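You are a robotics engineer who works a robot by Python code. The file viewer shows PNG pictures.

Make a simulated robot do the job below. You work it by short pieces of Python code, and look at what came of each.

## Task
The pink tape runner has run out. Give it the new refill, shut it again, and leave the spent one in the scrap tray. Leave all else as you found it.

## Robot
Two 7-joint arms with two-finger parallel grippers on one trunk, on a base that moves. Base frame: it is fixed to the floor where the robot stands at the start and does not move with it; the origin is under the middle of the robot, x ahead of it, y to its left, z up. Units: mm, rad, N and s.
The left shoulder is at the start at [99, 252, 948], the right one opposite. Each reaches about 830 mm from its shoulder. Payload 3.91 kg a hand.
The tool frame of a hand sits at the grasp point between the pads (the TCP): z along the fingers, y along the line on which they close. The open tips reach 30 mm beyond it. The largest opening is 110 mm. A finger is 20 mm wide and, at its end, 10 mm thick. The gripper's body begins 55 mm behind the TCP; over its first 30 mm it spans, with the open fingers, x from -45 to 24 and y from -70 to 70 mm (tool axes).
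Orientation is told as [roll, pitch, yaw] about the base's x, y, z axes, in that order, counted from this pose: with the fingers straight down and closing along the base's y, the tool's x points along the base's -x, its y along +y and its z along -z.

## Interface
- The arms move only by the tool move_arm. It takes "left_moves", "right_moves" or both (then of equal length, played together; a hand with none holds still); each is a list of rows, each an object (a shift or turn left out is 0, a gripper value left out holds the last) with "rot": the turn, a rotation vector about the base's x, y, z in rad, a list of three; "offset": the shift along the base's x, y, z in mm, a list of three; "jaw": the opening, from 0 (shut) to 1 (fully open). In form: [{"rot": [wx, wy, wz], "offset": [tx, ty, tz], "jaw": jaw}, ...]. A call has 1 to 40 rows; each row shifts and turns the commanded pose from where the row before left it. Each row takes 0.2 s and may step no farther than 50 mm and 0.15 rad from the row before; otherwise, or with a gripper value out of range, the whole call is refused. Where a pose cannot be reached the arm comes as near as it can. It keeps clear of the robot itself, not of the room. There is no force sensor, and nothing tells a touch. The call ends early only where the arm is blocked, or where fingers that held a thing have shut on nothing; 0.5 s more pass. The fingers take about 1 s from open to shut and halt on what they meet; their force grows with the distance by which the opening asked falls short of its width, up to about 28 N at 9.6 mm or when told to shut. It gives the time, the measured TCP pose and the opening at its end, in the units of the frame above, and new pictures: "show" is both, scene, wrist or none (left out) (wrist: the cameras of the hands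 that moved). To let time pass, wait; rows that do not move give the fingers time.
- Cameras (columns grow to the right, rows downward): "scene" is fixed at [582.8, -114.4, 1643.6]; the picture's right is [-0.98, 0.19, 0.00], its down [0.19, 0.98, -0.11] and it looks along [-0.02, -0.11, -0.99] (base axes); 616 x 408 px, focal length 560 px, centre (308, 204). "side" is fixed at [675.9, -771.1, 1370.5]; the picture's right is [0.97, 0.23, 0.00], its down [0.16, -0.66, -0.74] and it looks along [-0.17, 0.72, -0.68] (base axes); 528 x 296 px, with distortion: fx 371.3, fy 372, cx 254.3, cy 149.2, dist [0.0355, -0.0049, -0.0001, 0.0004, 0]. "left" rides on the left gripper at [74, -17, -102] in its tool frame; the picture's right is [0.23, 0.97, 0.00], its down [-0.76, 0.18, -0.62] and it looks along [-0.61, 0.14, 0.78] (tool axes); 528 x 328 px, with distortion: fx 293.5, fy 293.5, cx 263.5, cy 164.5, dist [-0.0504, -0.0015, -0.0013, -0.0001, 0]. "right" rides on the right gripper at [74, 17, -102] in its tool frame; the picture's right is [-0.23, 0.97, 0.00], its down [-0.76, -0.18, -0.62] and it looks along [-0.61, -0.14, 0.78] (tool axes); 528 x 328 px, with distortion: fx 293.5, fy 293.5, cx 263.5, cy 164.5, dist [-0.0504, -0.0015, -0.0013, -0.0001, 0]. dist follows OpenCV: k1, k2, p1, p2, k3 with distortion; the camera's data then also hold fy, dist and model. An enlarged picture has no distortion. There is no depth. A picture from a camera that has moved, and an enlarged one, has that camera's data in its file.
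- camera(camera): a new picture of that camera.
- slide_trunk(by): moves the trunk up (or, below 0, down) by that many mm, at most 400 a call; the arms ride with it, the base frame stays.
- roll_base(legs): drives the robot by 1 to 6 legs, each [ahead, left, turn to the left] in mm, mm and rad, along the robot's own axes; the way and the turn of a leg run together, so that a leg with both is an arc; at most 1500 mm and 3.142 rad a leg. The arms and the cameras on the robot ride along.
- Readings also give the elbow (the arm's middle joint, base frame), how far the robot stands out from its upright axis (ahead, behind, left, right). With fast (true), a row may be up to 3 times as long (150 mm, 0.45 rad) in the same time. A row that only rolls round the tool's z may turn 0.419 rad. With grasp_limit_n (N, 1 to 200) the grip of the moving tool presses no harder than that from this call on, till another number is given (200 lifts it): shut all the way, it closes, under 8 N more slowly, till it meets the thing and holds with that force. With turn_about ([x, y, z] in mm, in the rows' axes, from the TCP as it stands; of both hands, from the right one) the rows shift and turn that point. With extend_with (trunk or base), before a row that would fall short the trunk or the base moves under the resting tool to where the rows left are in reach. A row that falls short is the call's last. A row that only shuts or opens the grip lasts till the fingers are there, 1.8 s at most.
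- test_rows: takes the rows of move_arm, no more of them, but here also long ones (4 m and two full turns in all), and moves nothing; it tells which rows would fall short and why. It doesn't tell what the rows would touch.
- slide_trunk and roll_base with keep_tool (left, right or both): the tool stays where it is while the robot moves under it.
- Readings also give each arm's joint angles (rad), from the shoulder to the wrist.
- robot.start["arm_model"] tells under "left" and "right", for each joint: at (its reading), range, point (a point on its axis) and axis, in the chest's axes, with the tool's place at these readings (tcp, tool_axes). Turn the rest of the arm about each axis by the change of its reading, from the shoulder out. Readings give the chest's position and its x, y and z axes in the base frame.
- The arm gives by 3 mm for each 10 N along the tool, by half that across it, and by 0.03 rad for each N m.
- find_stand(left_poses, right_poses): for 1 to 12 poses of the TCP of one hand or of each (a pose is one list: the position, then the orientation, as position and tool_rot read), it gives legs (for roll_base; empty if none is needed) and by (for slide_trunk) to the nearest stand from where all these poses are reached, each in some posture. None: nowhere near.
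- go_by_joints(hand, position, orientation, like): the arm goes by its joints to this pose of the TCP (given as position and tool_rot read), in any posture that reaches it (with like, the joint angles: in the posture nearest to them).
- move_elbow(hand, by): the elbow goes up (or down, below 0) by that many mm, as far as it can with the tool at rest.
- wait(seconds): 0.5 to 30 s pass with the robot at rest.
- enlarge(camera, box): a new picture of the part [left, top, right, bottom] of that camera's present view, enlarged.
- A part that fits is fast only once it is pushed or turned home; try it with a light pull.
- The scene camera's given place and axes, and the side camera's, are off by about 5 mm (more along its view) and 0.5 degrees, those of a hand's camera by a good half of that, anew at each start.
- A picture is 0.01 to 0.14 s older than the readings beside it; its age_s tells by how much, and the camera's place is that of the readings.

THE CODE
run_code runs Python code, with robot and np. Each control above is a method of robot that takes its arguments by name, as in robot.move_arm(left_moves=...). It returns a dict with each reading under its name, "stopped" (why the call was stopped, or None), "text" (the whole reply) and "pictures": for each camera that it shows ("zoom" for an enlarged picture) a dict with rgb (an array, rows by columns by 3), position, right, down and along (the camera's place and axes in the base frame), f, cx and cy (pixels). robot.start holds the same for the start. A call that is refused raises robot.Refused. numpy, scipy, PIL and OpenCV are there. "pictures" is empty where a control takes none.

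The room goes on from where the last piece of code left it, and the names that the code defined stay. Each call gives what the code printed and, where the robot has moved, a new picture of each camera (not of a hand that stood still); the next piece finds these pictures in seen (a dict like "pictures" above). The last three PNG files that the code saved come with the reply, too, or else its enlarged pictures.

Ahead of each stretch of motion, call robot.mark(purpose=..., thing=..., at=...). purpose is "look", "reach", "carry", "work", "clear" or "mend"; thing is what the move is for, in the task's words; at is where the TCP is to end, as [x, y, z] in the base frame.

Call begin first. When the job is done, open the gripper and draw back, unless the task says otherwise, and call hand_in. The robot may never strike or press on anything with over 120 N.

Request:
begin()

```text
The code runs in /workdir/runs/start0.
time_s: 0.0
left_position: [465.6, 40.4, 959.7]
left_tool_rot: [0.001, 0.001, 0.0]
left_width: 109.8
left_joint angles: [2.407, 0.269, -1.145, 1.698, -1.333, 2.009, -1.623]
left_elbow: [421.2, 314.1, 1012.3]
right_position: [342.2, -262.4, 1040.1]
right_tool_rot: [0.0, -0.001, -0.001]
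right_width: 110.4
right_joint angles: [0.532, 2.244, 0.867, 2.098, -0.658, 1.691, -2.197]
right_elbow: [147.9, -497.8, 1166.8]
trunk travel left (down, up): [-207.0, 308.0]
robot x, y, heading: [-0.7, 2.3, -0.001]
stands out: [517.0, 324.0, 383.0, 576.0]
chest position: [83.4, 0.4, 959.8]
chest axes: [[0.7817, 0.0, -0.6236], [0.0, 1.0, 0.0], [0.6236, 0.0, 0.7817]]
at 0 s; pictures: scene, right, left, side
```

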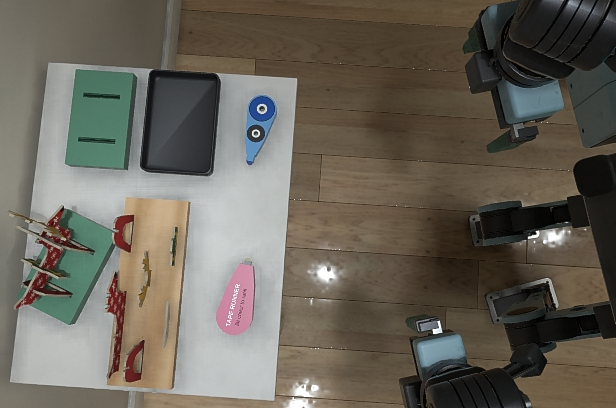

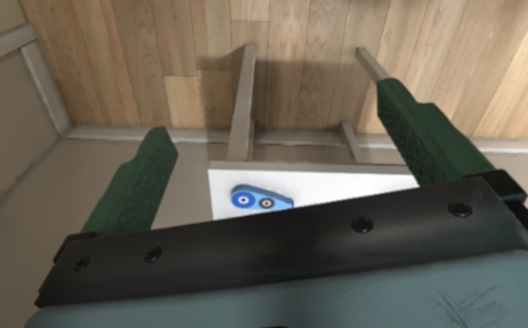

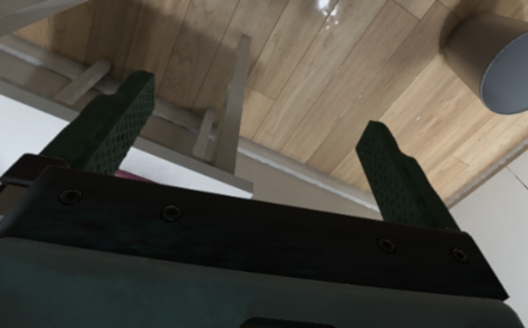

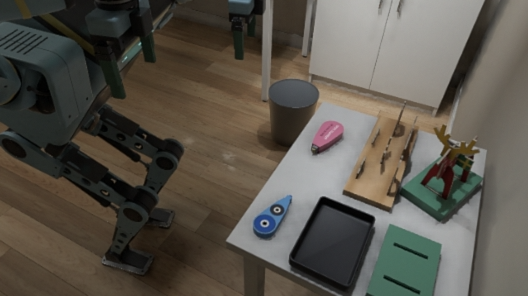

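```python
from PIL import Image
import json
def sv(p,name):
    Image.fromarray(p['rgb']).save(name)
print(robot.start.keys())
print(robot.start['arm_model'])
Z={}
for nm,cam,box in [('a','scene',[185,245,285,345]),('b','scene',[215,85,305,175]),('c','side',[295,110,360,165])]:
    r=robot.enlarge(camera=cam,box=box)
    p=r['pictures']['zoom'];Z[nm]=p
    print({k:v for k,v in p.items() if k!='rgb'},p['rgb'].shape)
    sv(p,nm+'.png')
```

```text
dict_keys(['stopped', 'text', 'time_s', 'left_position', 'left_tool_rot', 'left_width', 'left_joint angles', 'left_elbow', 'right_position', 'right_tool_rot', 'right_width', 'right_joint angles', 'right_elbow', 'trunk travel left (down, up)', 'robot x, y, heading', 'stands out', 'chest position', 'chest axes', 'pictures', 'arm_model'])
{'left': {'at': [2.40768, 0.26843, -1.14424, 1.6989, -1.33361, 2.00835, -1.62385], 'range': [[-1.15192, 2.96706], [-0.40143, 2.56563], [-2.56563, 2.56563], [0.03491, 2.51327], [-2.86234, 2.86234], [-2.00713, 2.00713], [-3.00197, 3.00197]], 'point': [[20.0, 182.0, 0.0], [20.0, 252.0, 0.0], [84.5, 278.5, 71.5], [230.6, 314.0, 252.0], [226.9, 229.6, 310.5], [179.6, 40.6, 386.0], [213.9, 40.6, 343.0]], 'axis': [[0.0, -1.0, 0.0], [-0.7425, 0.0, 0.6698], [-0.6458, -0.2653, -0.7159], [0.7495, -0.3989, -0.5283], [0.2267, 0.9045, -0.3612], [0.7807, 0.053, 0.6227], [-0.6236, 0.0001, 0.7818]], 'slides': [False, False, False, False, False, False, False], 'tcp': [298.1, 40.6, 237.4], 'tool_axes': [[-0.7818, 0.0, -0.6236], [0.0, 1.0, -0.0001], [0.6236, -0.0001, -0.7818]]}, 'right': {'at': [0.53267, 2.24432, 0.86725, 2.09806, -0.65869, 1.69175, -2.19702], 'range': [[-1.15192, 2.96706], [-0.40143, 2.56563], [-2.56563, 2.56563], [0.03491, 2.51327], [-2.86234, 2.86234], [-2.00713, 2.00713], [-3.00197, 3.00197]],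 'point': [[20.0, -182.0, 0.0], [20.0, -252.0, 0.0], [-11.6, -330.0, 53.7], [-77.8, -497.8, 204.1], [-44.8, -431.9, 275.7], [34.4, -263.8, 371.2], [68.7, -263.8, 328.2]], 'axis': [[0.0, -1.0, 0.0], [-0.8615, 0.0, -0.5078], [-0.3168, -0.7816, 0.5374], [-0.9137, 0.4036, 0.0484], [0.3795, 0.8044, 0.4572], [-0.6334, 0.5861, -0.5053], [0.6237, 0.0, -0.7817]], 'slides': [False, False, False, False, False, False, False], 'tcp': [152.9, -263.8, 222.7], 'tool_axes': [[-0.7817, 0.0, -0.6237], [0.0, 1.0, 0.0], [0.6237, 0.0, -0.7817]]}}
{'position': array([ 582.8, -114.4, 1643.6]), 'right': array([-0.9816,  0.1908,  0.    ]), 'down': array([ 0.1896,  0.9757, -0.1094]), 'along': array([-0.0209, -0.1074, -0.994 ]), 'f': 2286.8, 'cx': 605.8, 'cy': -167.3, 'age_s': 0.071} (408, 616, 3)
{'position': array([ 582.8, -114.4, 1643.6]), 'right': array([-0.9816,  0.1908,  0.    ]), 'down': array([ 0.1896,  0.9757, -0.1094]), 'along': array([-0.0209, -0.1074, -0.994 ]), 'f': 2540.9, 'cx': 525.6, 'cy': 539.5, 'age_s': 0.071} (408, 616, 3)
{'position': array([ 675.9, -771.1, 1370.5]), 'right': array([0.9726, 0.2326, 0.    ]), 'down': array([ 0.1576, -0.6592, -0.7353]), 'along': array([-0.171 ,  0.7151, -0.6778]), 'f': 2005.0, 'cx': -130.2, 'cy': 210.9, 'age_s': 0.104} (296, 528, 3)
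at 0 s; pictures: a.png, b.png, c.png
```

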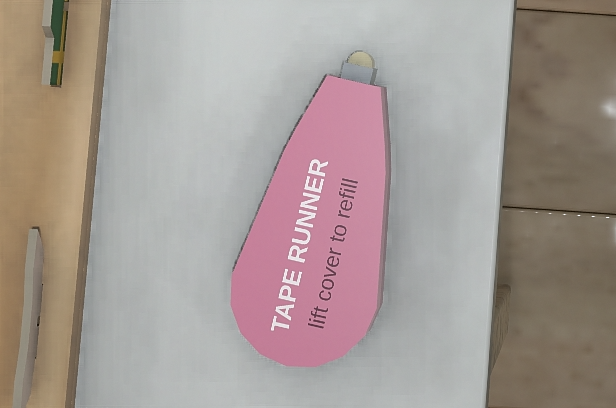

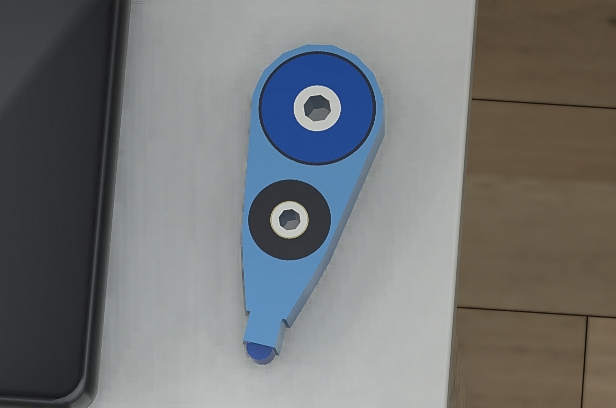

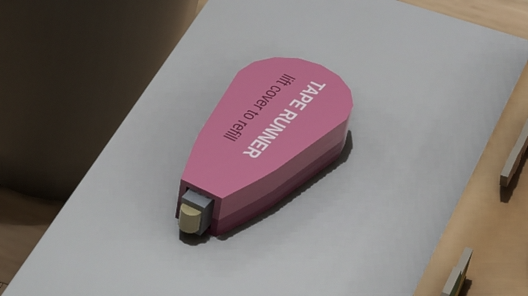

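```python
def zoom(nm,cam,box,up=2):
    r=robot.enlarge(camera=cam,box=box)
    p=r['pictures']['zoom'];Z[nm]=p
    print(nm,{k:(np.round(v,3) if isinstance(v,np.ndarray) else v) for k,v in p.items() if k!='rgb'},p['rgb'].shape)
    im=Image.fromarray(p['rgb']); im=im.resize((im.width*up,im.height*up),Image.LANCZOS); im.save(nm+'.png')
    return p
zoom('d','side',[302,114,356,160]);
zoom('e','side',[243,188,303,244]);
zoom('f','scene',[200,252,270,340]);
```

```text
d {'position': array([ 675.9, -771.1, 1370.5]), 'right': array([0.973, 0.233, 0.   ]), 'down': array([ 0.158, -0.659, -0.735]), 'along': array([-0.171,  0.715, -0.678]), 'f': 2396.7, 'cx': -217.0, 'cy': 226.6, 'age_s': 0.104} (296, 528, 3)
e {'position': array([ 675.9, -771.1, 1370.5]), 'right': array([0.973, 0.233, 0.   ]), 'down': array([ 0.158, -0.659, -0.735]), 'along': array([-0.171,  0.715, -0.678]), 'f': 1972.4, 'cx': 164.5, 'cy': -205.4, 'age_s': 0.104} (296, 528, 3)
f {'position': array([ 582.8, -114.4, 1643.6]), 'right': array([-0.982,  0.191,  0.   ]), 'down': array([ 0.19 ,  0.976, -0.109]), 'along': array([-0.021, -0.107, -0.994]), 'f': 2598.6, 'cx': 646.5, 'cy': -222.5, 'age_s': 0.071} (408, 616, 3)
at 0 s; pictures: d.png, e.png, f.png
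```

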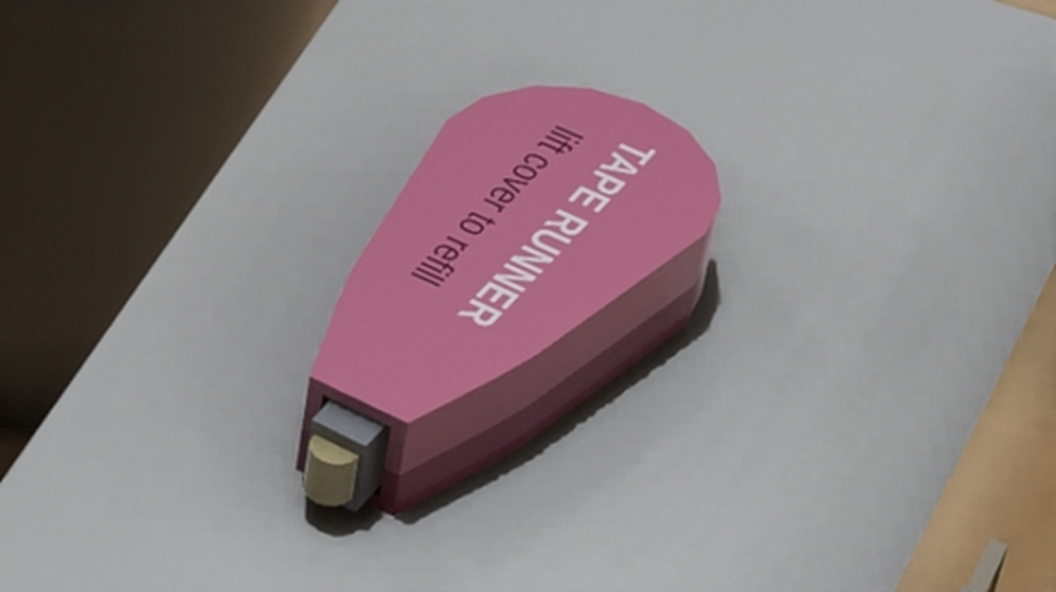

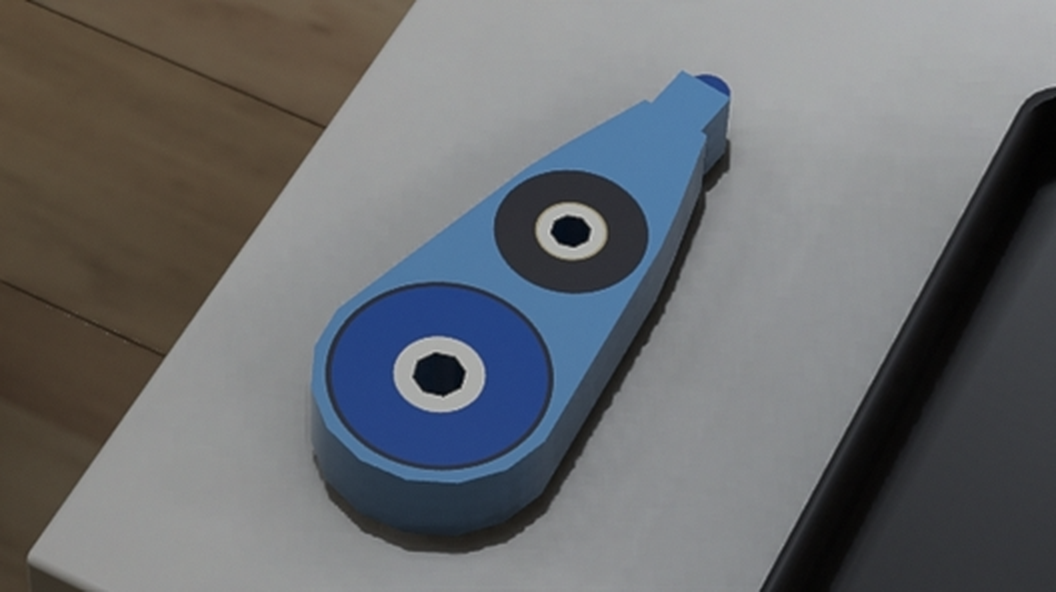

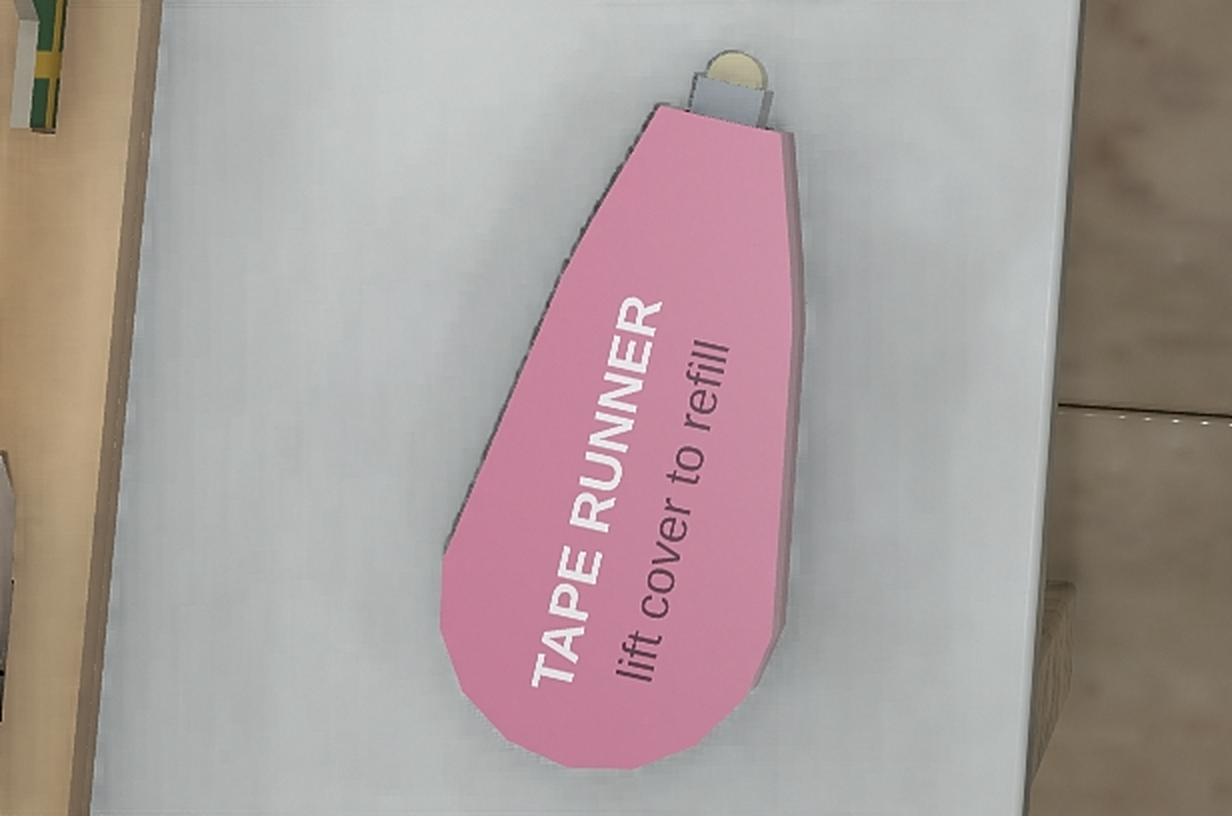

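```python
def ray(p,u,v,up=1):
    # pixel coordinates in an image upscaled by up
    u=(u+0.5)/up-0.5; v=(v+0.5)/up-0.5
    d=np.array(p['along'])+np.array(p['right'])*(u-p['cx'])/p['f']+np.array(p['down'])*(v-p['cy'])/p['f']
    return np.array(p['position'],float),d/np.linalg.norm(d)
def tri(*rays):
    A=np.zeros((3,3));b=np.zeros(3)
    for o,d in rays:
        M=np.eye(3)-np.outer(d,d);A+=M;b+=M@o
    x=np.linalg.solve(A,b)
    return x,[np.linalg.norm(np.cross(x-o,d)) for o,d in rays]
def onz(r,z):
    o,d=r;return o+d*(z-o[2])/d[2]
def proj(p,X,up=1):
    d=np.array(X)-p['position'];z=d@p['along']
    u=p['cx']+p['f']*(d@p['right'])/z;v=p['cy']+p['f']*(d@p['down'])/z
    return np.array([(u+.5)*up-.5,(v+.5)*up-.5]).T
np.set_printoptions(precision=2,suppress=True)
print('nose+x',tri(ray(Z['d'],409,422,2),ray(Z['f'],667,105,2)))
print('nose-x',tri(ray(Z['d'],310,376,2),ray(Z['f'],779,132,2)))
print('T',tri(ray(Z['d'],655,150,2),ray(Z['f'],533,686,2)))
print('big',tri(ray(Z['e'],439,374,2),ray(Z['b'],317,108)))
print('small',tri(ray(Z['e'],571,231,2),ray(Z['b'],289,219)))
zoom('g','scene',[130,55,310,190]);
zoom('h','side',[215,180,400,296]);
zoom('i','scene',[150,230,320,408]);
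```

```text
nose+x (array([ 677.57, -137.24,  810.03]), [np.float64(2.6098256438413663), np.float64(2.6098256438412215)])
nose-x (array([ 660.07, -129.71,  810.55]), [np.float64(3.301054581582954), np.float64(3.301054581582892)])
T (array([714.15, -51.69, 810.32]), [np.float64(2.8766035888685), np.float64(2.876603588868395)])
big (array([ 602.41, -363.9 ,  803.13]), [np.float64(4.13272017601036), np.float64(4.132720176010455)])
small (array([ 618.78, -327.81,  803.21]), [np.float64(4.002354362145474), np.float64(4.002354362145417)])
g {'position': array([ 582.8, -114.4, 1643.6]), 'right': array([-0.98,  0.19,  0.  ]), 'down': array([ 0.19,  0.98, -0.11]), 'along': array([-0.02, -0.11, -0.99]), 'f': 1693.9, 'cx': 574.0, 'cy': 450.3, 'age_s': 0.071} (408, 616, 3)
h {'position': array([ 675.9, -771.1, 1370.5]), 'right': array([0.97, 0.23, 0.  ]), 'down': array([ 0.16, -0.66, -0.73]), 'along': array([-0.17,  0.71, -0.68]), 'f': 955.2, 'cx': 128.2, 'cy': -78.8, 'age_s': 0.104} (296, 528, 3)
i {'position': array([ 582.8, -114.4, 1643.6]), 'right': array([-0.98,  0.19,  0.  ]), 'down': array([ 0.19,  0.98, -0.11]), 'along': array([-0.02, -0.11, -0.99]), 'f': 1284.7, 'cx': 475.3, 'cy': -59.6, 'age_s': 0.071} (408, 616, 3)
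at 0 s; pictures: g.png, h.png, i.png
```

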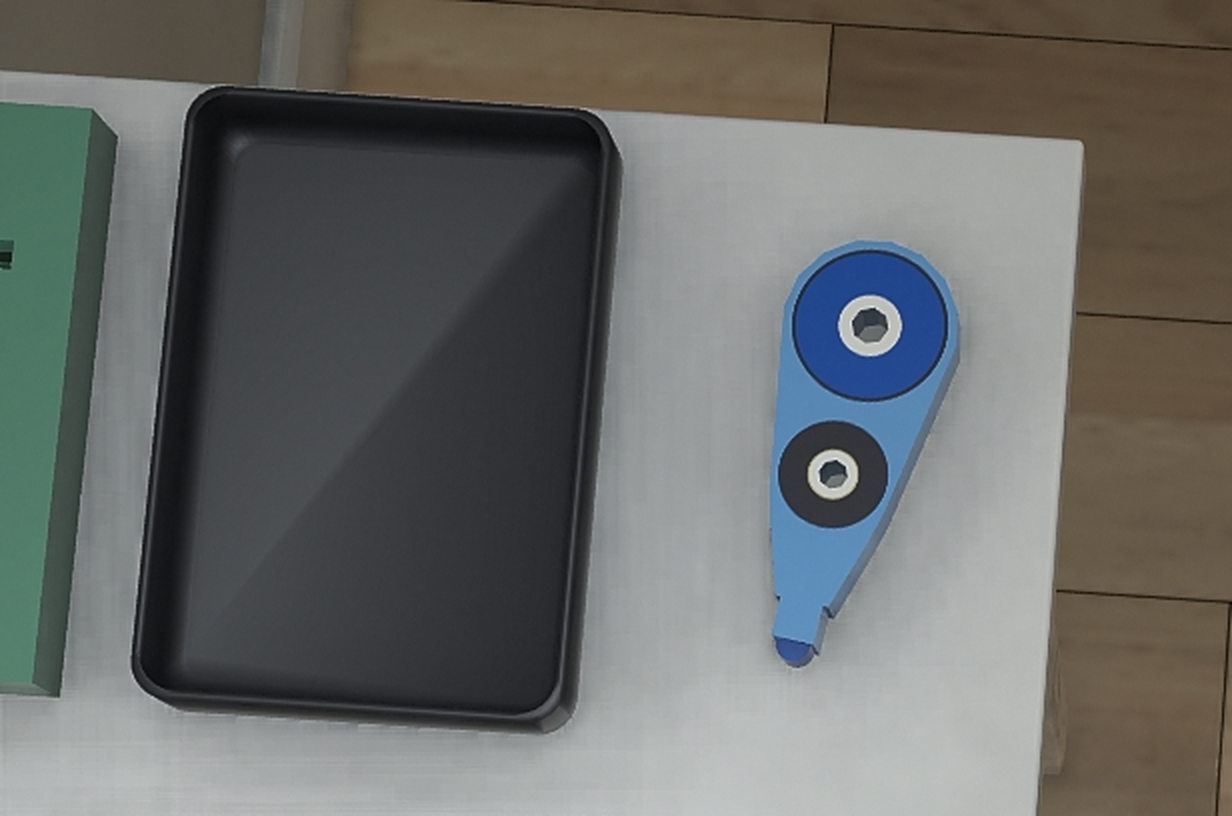

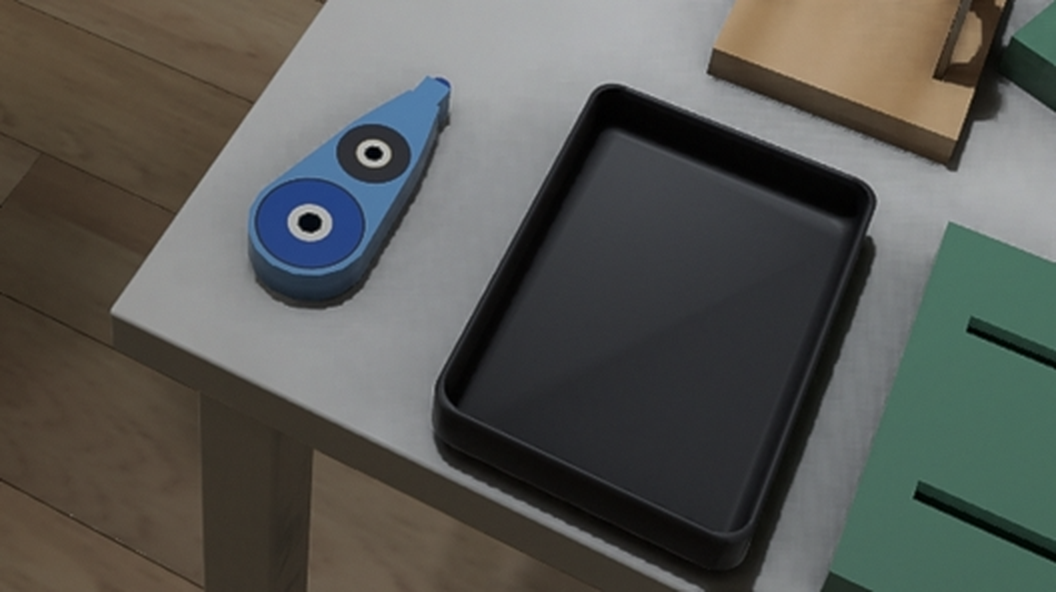

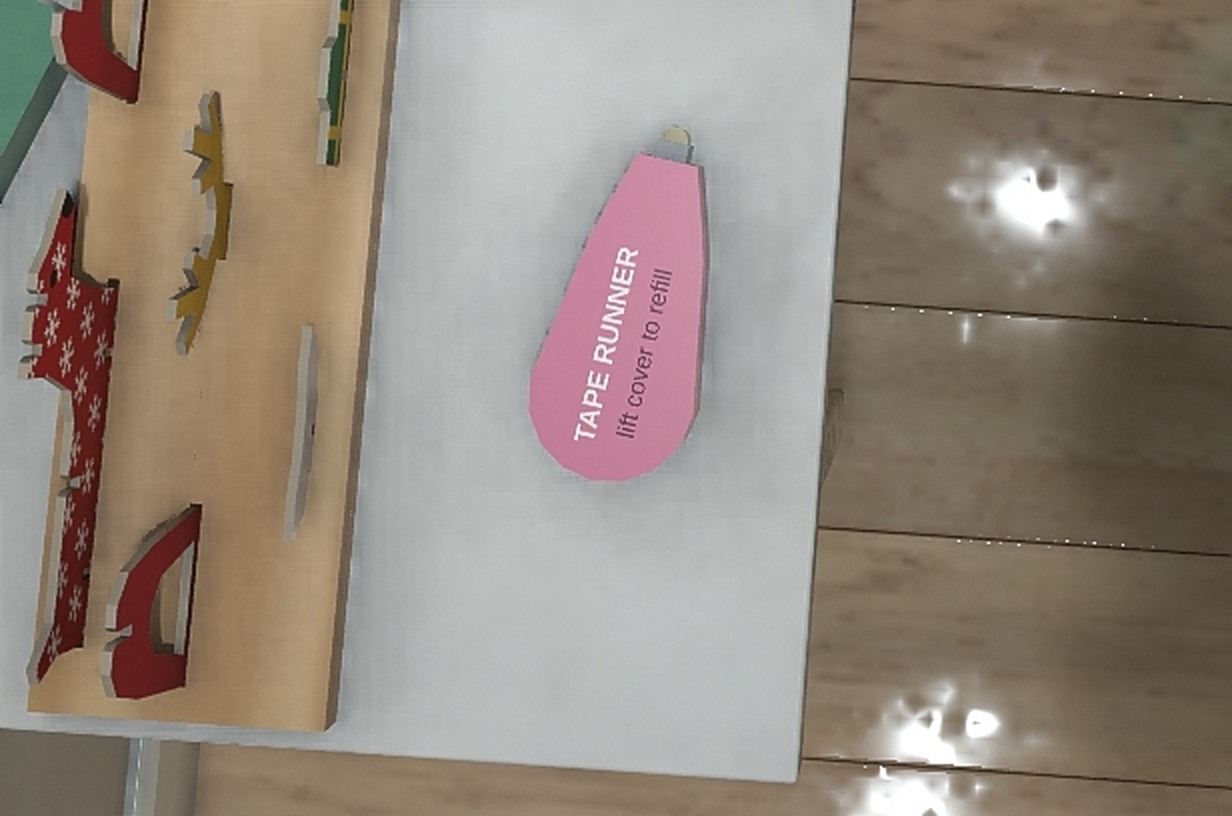

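```python
print('table corner',tri(ray(Z['g'],1083,142,2),ray(Z['h'],112,311,2)))
def height_below(p,top_uv,uv,ztop,up=2):
    P=onz(ray(p,*top_uv,up),ztop)
    o,d=ray(p,*uv,up)
    x,_=tri((o,d),(P,np.array([0,0,1.])))
    return ztop-x[2],_
print('seam',height_below(Z['d'],(409,422),(402,474),810))
print('bottom',height_below(Z['d'],(409,422),(397,514),810))
print('refill h',height_below(Z['e'],(385,479),(385,527),803))
# outline
out=[(667,105),(779,132),(792,318),(772,640),(750,692),(697,744),(636,768),(567,767),(507,740),(462,690),(441,628),(444,558),(574,265)]
O=np.array([onz(ray(Z['f'],u,v,2),810) for u,v in out]);print(O)
n=(O[0]+O[1])/2
P=O[3:12,:2];A=np.c_[2*P,np.ones(len(P))];s=np.linalg.lstsq(A,(P**2).sum(1),rcond=None)[0];c=s[:2];R=np.sqrt(s[2]+c@c);print(c,R)
ax=n[:2]-c;L=np.linalg.norm(ax);ax/=L;print(L,ax,np.degrees(np.arctan2(ax[1],ax[0])))
print(np.c_[(O[:,:2]-c)@ax,(O[:,:2]-c)@np.array([-ax[1],ax[0]])])
B=onz(ray(Z['b'],317,108),803);S=onz(ray(Z['b'],289,219),803);print(B,S,np.linalg.norm(B-S))
a2=(S-B)[:2];a2/=np.linalg.norm(a2);print(np.degrees(np.arctan2(a2[1],a2[0])))
zoom('j','side',[306,138,326,158],2);
zoom('k','scene',[228,92,296,168],2);
zoom('l','side',[246,208,284,242],2);
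```

```text
table corner (array([ 539.75, -406.45,  787.54]), [np.float64(3.920628816337228), np.float64(3.920628816337251)])
seam (np.float64(12.287223224381819), [np.float64(0.11716357572070796), np.float64(0.11716357572051346)])
bottom (np.float64(21.891950044982195), [np.float64(0.24197052492033644), np.float64(0.24197052492048876)])
refill h (np.float64(14.251228242882576), [np.float64(0.06778363012938823), np.float64(0.06778363012943442)])
[[ 680.18 -136.98  810.  ]
 [ 663.42 -129.36  810.  ]
 [ 666.68 -100.09  810.  ]
 [ 678.85  -51.23  810.  ]
 [ 683.7   -43.97  810.  ]
 [ 693.33  -37.65  810.  ]
 [ 703.41  -35.83  810.  ]
 [ 714.04  -38.06  810.  ]
 [ 722.58  -43.96  810.  ]
 [ 728.19  -52.93  810.  ]
 [ 729.78  -63.03  810.  ]
 [ 727.43  -73.65  810.  ]
 [ 699.19 -114.91  810.  ]]
[703.13 -62.48] 26.75107292753369
77.3245015023143 [-0.41 -0.91] -113.89859261581141
[[ 77.41   9.21]
 [ 77.24  -9.21]
 [ 49.16 -18.08]
 [ -0.45 -26.75]
 [ -9.05 -25.26]
 [-18.73 -19.01]
 [-24.48 -10.53]
 [-26.75   0.09]
 [-24.81  10.29]
 [-18.88  19.05]
 [-10.29  24.59]
 [  0.37  26.75]
 [ 49.53  17.65]]
[ 606.49 -363.25  803.  ] [ 622.75 -327.28  803.  ] 39.47008451200215
65.66575826511735
j {'position': array([ 675.9, -771.1, 1370.5]), 'right': array([0.97, 0.23, 0.  ]), 'down': array([ 0.16, -0.66, -0.73]), 'along': array([-0.17,  0.71, -0.68]), 'f': 5503.4, 'cx': -649.6, 'cy': 165.7, 'age_s': 0.104} (296, 528, 3)
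k {'position': array([ 582.8, -114.4, 1643.6]), 'right': array([-0.98,  0.19,  0.  ]), 'down': array([ 0.19,  0.98, -0.11]), 'along': array([-0.02, -0.11, -0.99]), 'f': 3008.9, 'cx': 554.9, 'cy': 601.3, 'age_s': 0.071} (408, 616, 3)
l {'position': array([ 675.9, -771.1, 1370.5]), 'right': array([0.97, 0.23, 0.  ]), 'down': array([ 0.16, -0.66, -0.73]), 'along': array([-0.17,  0.71, -0.68]), 'f': 3253.9, 'cx': 170.2, 'cy': -513.9, 'age_s': 0.104} (296, 528, 3)
at 0 s; pictures: j.png, k.png, l.png
```

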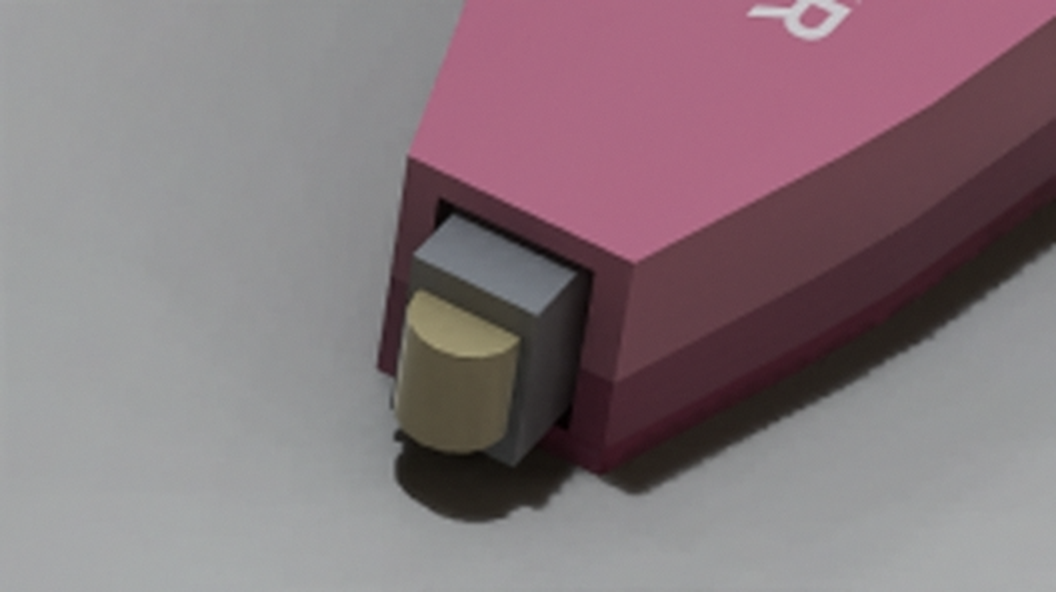

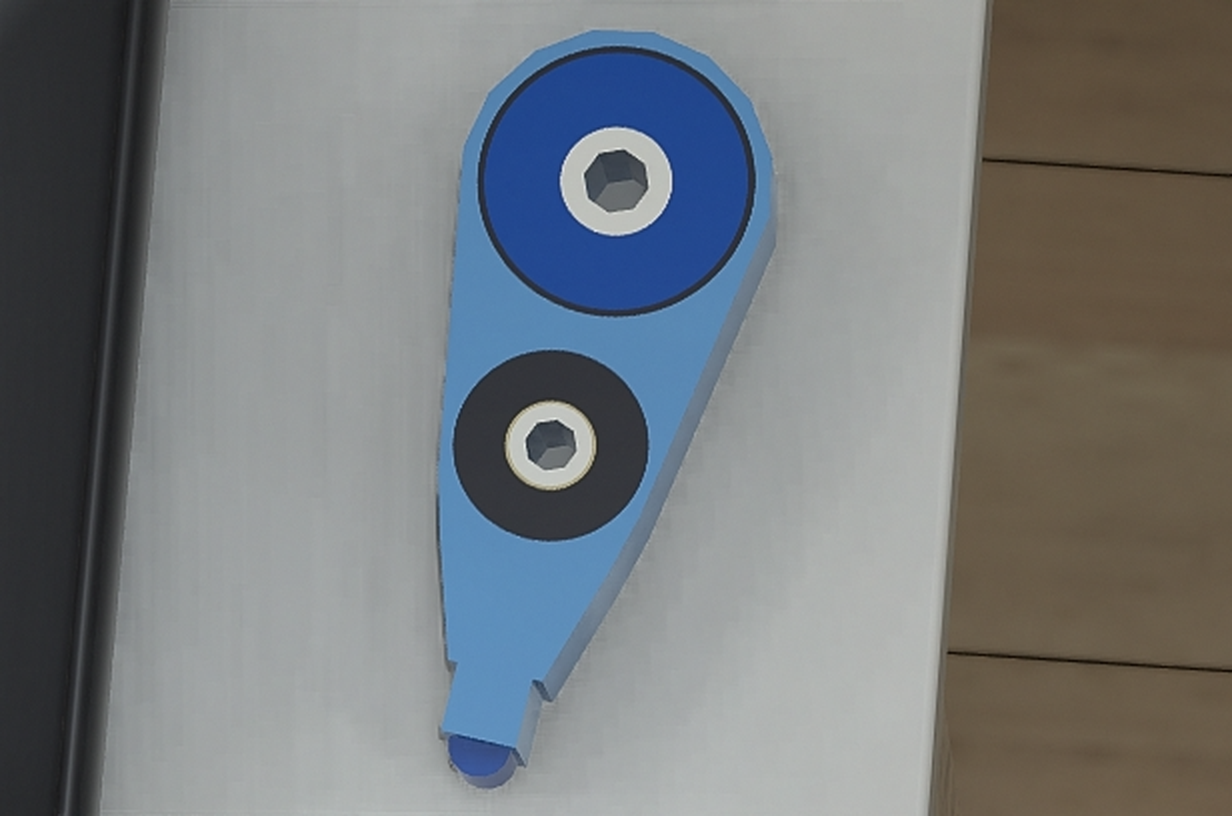

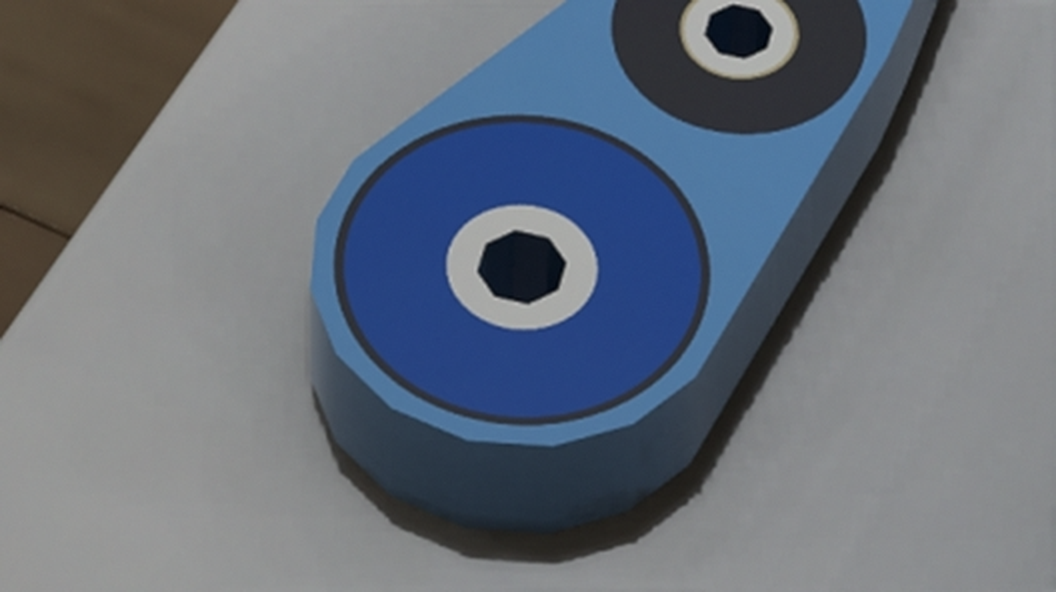

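```python
yL=np.radians(66.1); yR=np.radians(-113.9)
print('table corners',onz(ray(Z['i'],797,781,2),788),onz(ray(Z['g'],1083,142,2),788))
print('tray',[onz(ray(Z['g'],u,v,2),812) for u,v in [(192,85),(612,110),(562,722),(130,697)]])
r=robot.find_stand(left_poses=[[703,-62,830,0,0,yL],[703,-62,930,0,0,yL],[690,150,930,0,0,yL]],
  right_poses=[[703,-62,828,0,0,yR],[703,-62,920,0,0,yR],[606,-363,822,0,0,yL],[606,-363,900,0,0,yL],[725,-380,830,0,0,yR]])
print(r['text'])
zoom('m','left',[30,50,190,180]);zoom('n','left',[330,105,490,235]);zoom('o','side',[80,0,280,110]);
```

```text
table corners [669.3   70.27 788.  ] [ 543.61 -405.38  788.  ]
tray [array([ 763.76, -454.99,  812.  ]), array([ 660.32, -428.21,  812.  ]), array([ 699.78, -275.98,  812.  ]), array([ 804.12, -302.67,  812.  ])]
legs: [[225.0, 0.0, 0.0]]
by: 100.0
m {'position': array([ 391.1,   23.1, 1063.5]), 'right': array([-0.23,  0.97,  0.  ]), 'down': array([0.76, 0.18, 0.62]), 'along': array([ 0.61,  0.14, -0.78]), 'f': 710.5, 'cx': 648.5, 'cy': 288.8, 'age_s': 0.079} (328, 528, 3)
n {'position': array([ 391.1,   23.1, 1063.5]), 'right': array([-0.23,  0.97,  0.  ]), 'down': array([0.76, 0.18, 0.62]), 'along': array([ 0.61,  0.14, -0.78]), 'f': 714.6, 'cx': -103.7, 'cy': 149.3, 'age_s': 0.079} (328, 528, 3)
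o {'position': array([ 675.9, -771.1, 1370.5]), 'right': array([0.97, 0.23, 0.  ]), 'down': array([ 0.16, -0.66, -0.73]), 'along': array([-0.17,  0.71, -0.68]), 'f': 986.7, 'cx': 459.7, 'cy': 396.3, 'age_s': 0.104} (296, 528, 3)
at 0 s; pictures: scene, side, m.png, n.png, o.png
```

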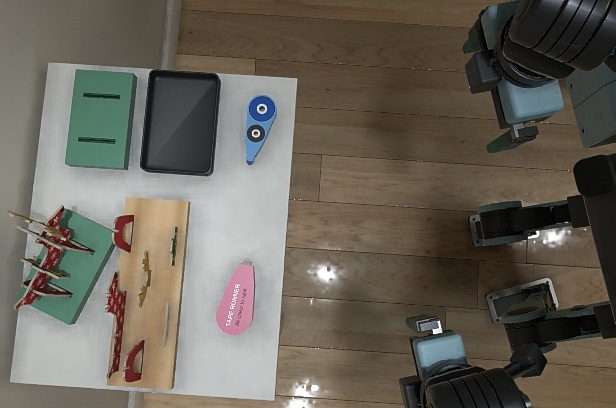

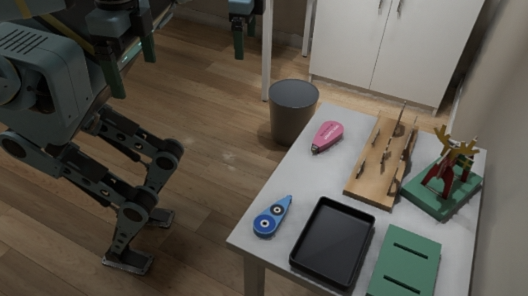

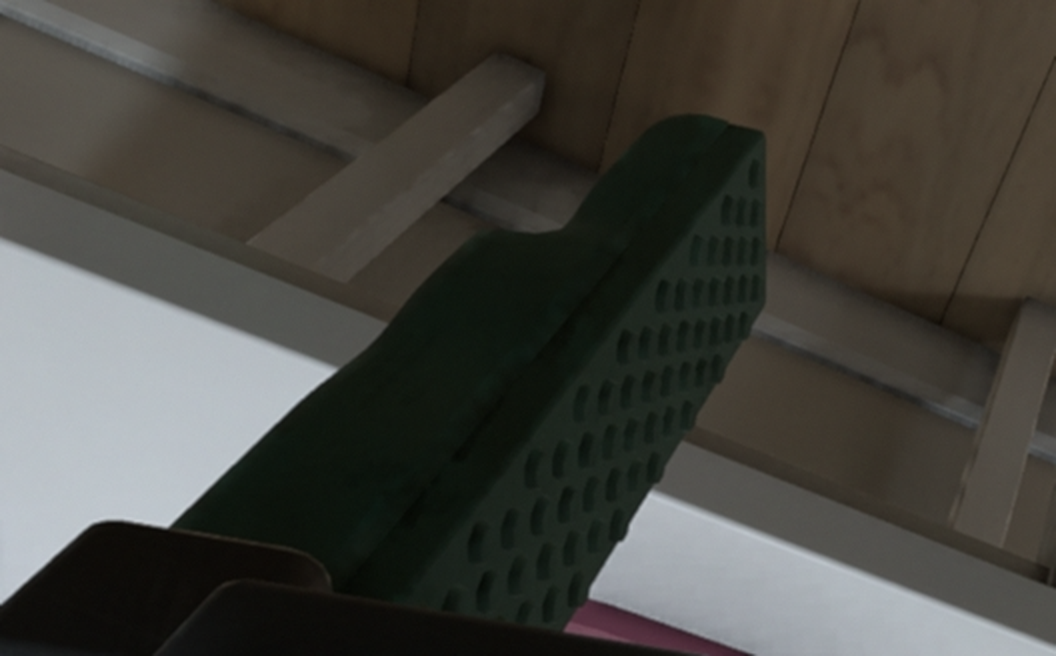

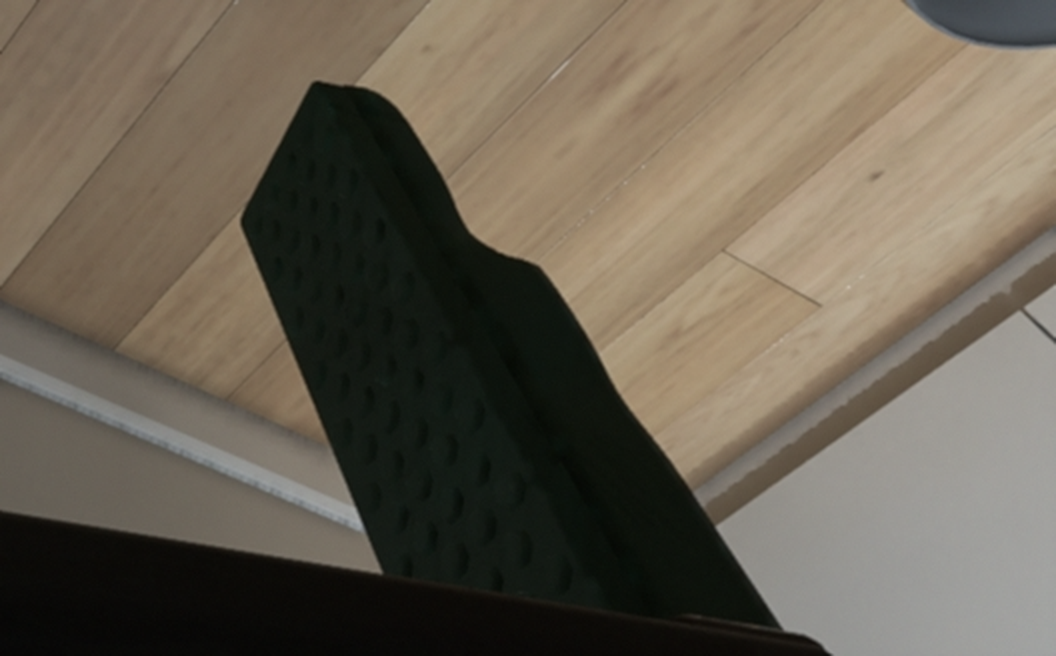

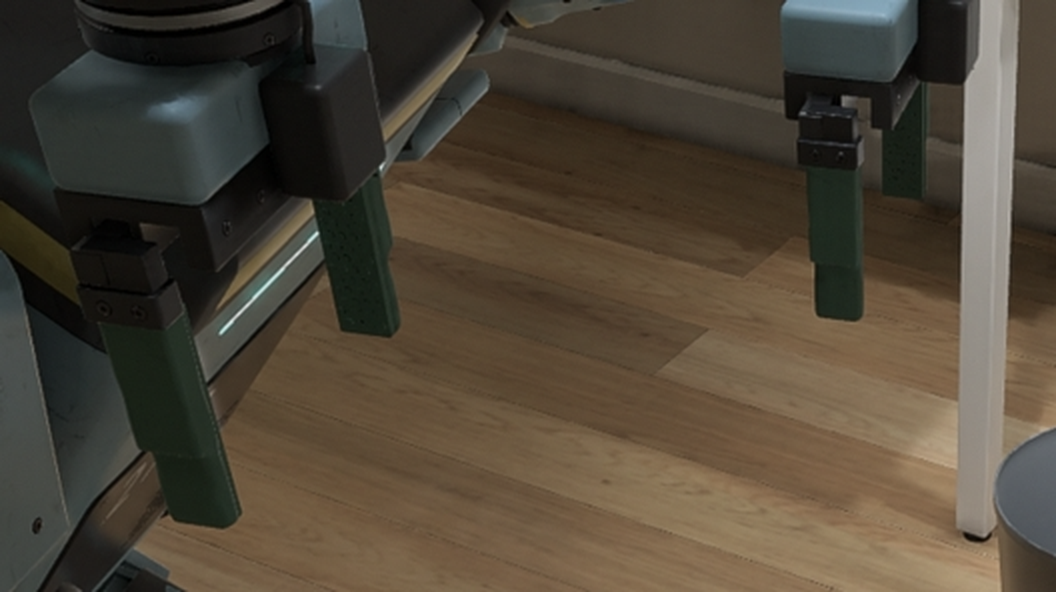

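```python
from scipy.spatial.transform import Rotation as Rot
R0=np.diag([-1.,1,-1])
def Rtool(rpy): return Rot.from_euler('xyz',rpy).as_matrix()@R0
S0=robot.start
def pose(S,h): return np.array(S[h+'_position'],float),Rtool(S[h+'_tool_rot'])
p,Rm=pose(S0,'left')
np.set_printoptions(precision=4,suppress=True)
print('cam in tool',Rm.T@(Z['m']['position']-p),Rm.T@Z['m']['right'],Rm.T@Z['m']['down'],Rm.T@Z['m']['along'])
for nm,y in (('m',-55),('n',55)):
    for x in (10,-10): print(nm,x,proj(Z[nm],p+Rm@np.array([x,y,30]),2))
for nm,u,v in (('m',763,132),('m',764,305),('n',316,82),('n',241,218)):
    print(Rm.T@(onz(ray(Z[nm],u,v,2),p[2]-30)-p))
zoom('p','right',[60,110,220,240]);zoom('q','right',[350,60,510,190]);
p,Rm=pose(S0,'right')
print('cam in tool',Rm.T@(Z['p']['position']-p),Rm.T@Z['p']['right'],Rm.T@Z['p']['down'],Rm.T@Z['p']['along'])
for nm,y in (('p',-55),('q',55)):
    for x in (10,-10): print(nm,x,proj(Z[nm],p+Rm@np.array([x,y,30]),2))
zoom('r','right',[200,150,310,220]);
r=robot.camera(camera='right');print(r['text'])
```

```text
cam in tool [  74.6038  -17.1963 -103.7427] [0.2269 0.9739 0.0009] [-0.7607  0.1779 -0.6242] [-0.6081  0.1409  0.7812]
m 10 [770.3765 156.6117]
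m -10 [770.1254 334.1937]
n 10 [310.9032  99.5688]
n -10 [233.9451 245.0787]
[ 12.3798 -55.6924  29.9567]
[ -6.5783 -55.6176  29.9378]
[12.0769 54.5977 30.0667]
[-6.2679 54.2138 30.048 ]
p {'position': array([ 268.9, -246.3, 1141.1]), 'right': array([0.226, 0.974, 0.001]), 'down': array([ 0.762, -0.178,  0.623]), 'along': array([ 0.607, -0.14 , -0.782]), 'f': 719.7, 'cx': 574.7, 'cy': 136.7, 'age_s': 0.083} (328, 528, 3)
q {'position': array([ 268.9, -246.3, 1141.1]), 'right': array([0.226, 0.974, 0.001]), 'down': array([ 0.762, -0.178,  0.623]), 'along': array([ 0.607, -0.14 , -0.782]), 'f': 708.1, 'cx': -152.9, 'cy': 263.4, 'age_s': 0.083} (328, 528, 3)
cam in tool [  73.215    16.0267 -101.0733] [-0.2251  0.9743 -0.0008] [-0.7627 -0.1767 -0.6222] [-0.6064 -0.1395  0.7829]
p 10 [624.418   75.5177]
p -10 [703.2819 224.9951]
q 10 [239.2075 106.8404]
q -10 [237.6711 287.6975]
r {'position': array([ 268.9, -246.3, 1141.1]), 'right': array([0.226, 0.974, 0.001]), 'down': array([ 0.762, -0.178,  0.623]), 'along': array([ 0.607, -0.14 , -0.782]), 'f': 1371.4, 'cx': 303.9, 'cy': 67.6, 'age_s': 0.083} (328, 528, 3)
taken
at 0 s; pictures: p.png, q.png, r.png
```

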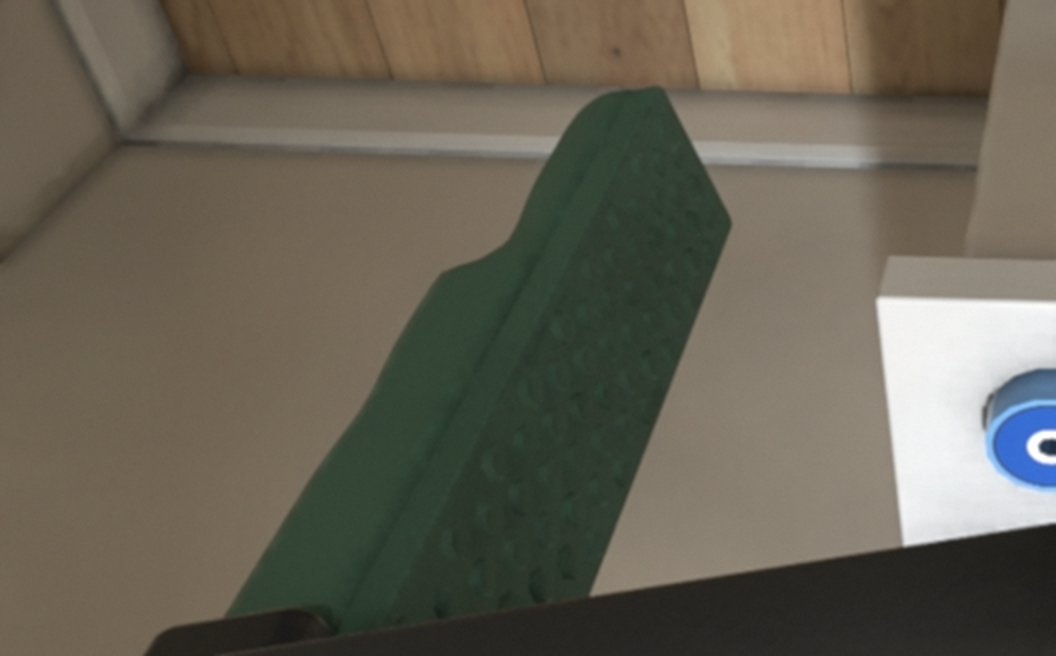

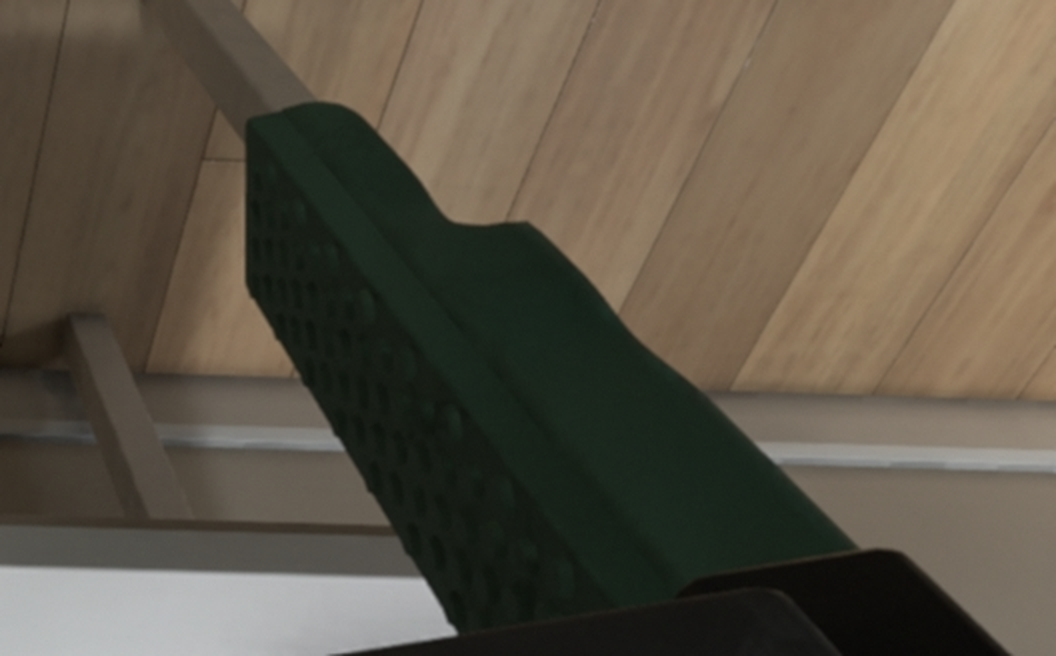

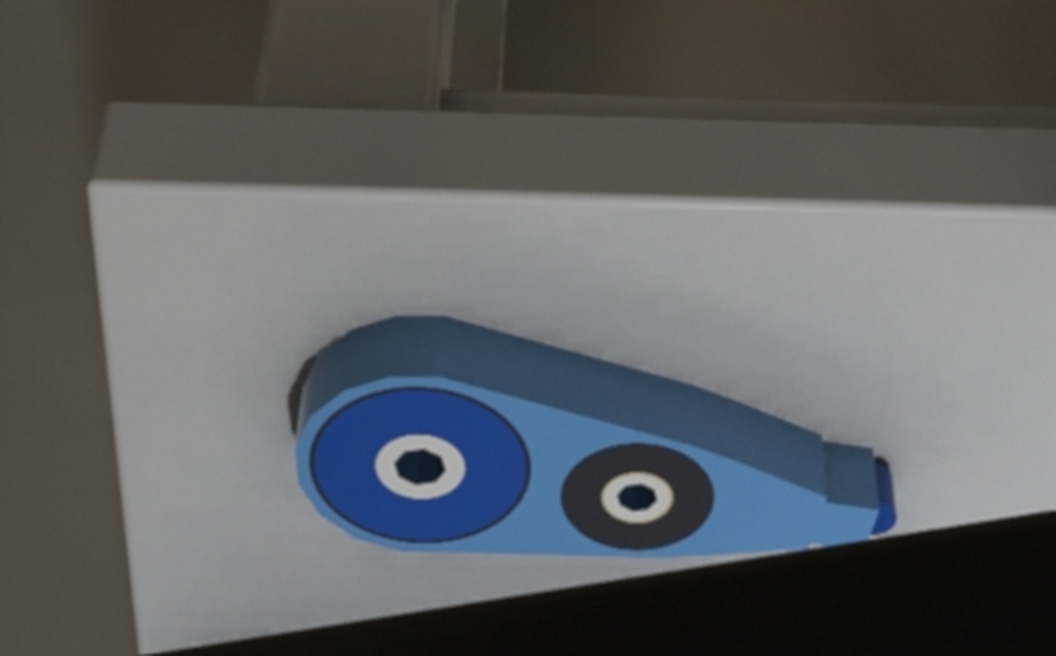

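```python
base_scene=S0['pictures']['scene']['rgb'].copy(); base_side=S0['pictures']['side']['rgb'].copy()
def show(r):
    print(r['text'] if 'text' in r else r)
robot.mark(purpose='reach',thing='cover of the pink tape runner',at=[700,-70,960])
r=robot.slide_trunk(by=160,keep_tool='both');show(r);last=r
r=robot.find_stand(left_poses=[[703,-62,830,0,0,yL],[703,-62,930,0,0,yL],[690,150,930,0,0,yL]],
  right_poses=[[703,-62,828,0,0,yR],[703,-62,920,0,0,yR],[606,-363,822,0,0,yL],[606,-363,900,0,0,yL],[725,-380,830,0,0,yR]])
print(r['text'])
```

```text
time_s: 2.8
left_position: [465.1, 39.2, 959.4]
left_tool_rot: [0.001, 0.003, 0.0]
left_width: 109.8
left_joint angles: [2.032, 0.339, -1.367, 1.778, -1.583, 1.765, -1.709]
left_elbow: [394.4, 335.4, 1089.6]
right_position: [343.1, -264.6, 1038.2]
right_tool_rot: [0.0, 0.0, -0.001]
right_width: 110.4
right_joint angles: [0.173, 2.217, 0.642, 2.361, -0.99, 1.293, -2.117]
right_elbow: [164.4, -505.7, 1297.2]
trunk travel left (down, up): [-367.0, 148.0]
robot x, y, heading: [-0.7, 2.3, -0.001]
stands out: [510.0, 302.0, 397.0, 583.0]
chest position: [51.8, -0.0, 1113.3]
chest axes: [[0.8697, 0.0, -0.4935], [0.0, 1.0, 0.0], [0.4935, 0.0, 0.8697]]
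legs: [[225.0, 0.0, 0.0]]
by: -100.0
at 3 s; pictures: scene, side
```

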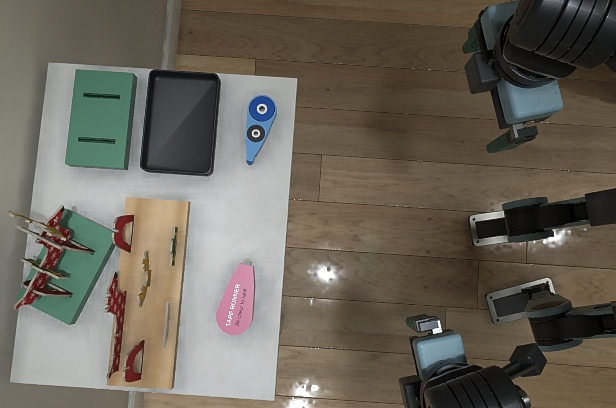

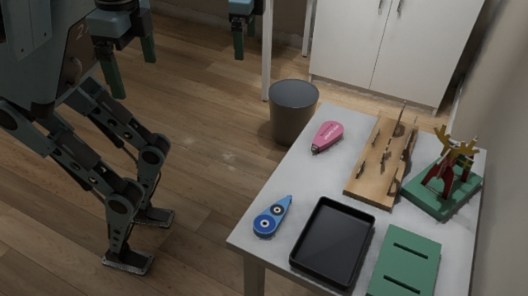

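```python
from scipy.optimize import least_squares
AM=S0['arm_model']
def fk(h,q):
    m=AM[h];R=np.eye(3);t=np.zeros(3);pts=[]
    for i in range(7):
        a=np.array(m['axis'][i]);a=a/np.linalg.norm(a);pt=np.array(m['point'][i])
        pts.append(R@pt+t)
        Ri=Rot.from_rotvec(a*(q[i]-m['at'][i])).as_matrix()
        t=t+R@(pt-Ri@pt);R=R@Ri
    return R@np.array(m['tcp'])+t,R@np.array(m['tool_axes']).T,pts
Cp=np.array(last['chest position']);CR=np.array(last['chest axes']).T
for h in ('left','right'):
    p,R,pts=fk(h,last[h+'_joint angles']);print(Cp+CR@p,'\n',CR@R,Cp+CR@pts[3])
```

```text
[463.7683  40.7647 959.9027] 
 [[-1.     -0.0001 -0.0012]
 [-0.0001  1.      0.002 ]
 [ 0.0012  0.002  -1.    ]] [ 392.7061  335.0346 1091.7164]
[ 341.2785 -264.0698 1038.7135] 
 [[-1.      0.0008 -0.0008]
 [ 0.0008  1.     -0.0015]
 [ 0.0008 -0.0015 -1.    ]] [ 164.0665 -506.8184 1297.6011]
at 3 s; pictures: none, as the robot has not moved
```

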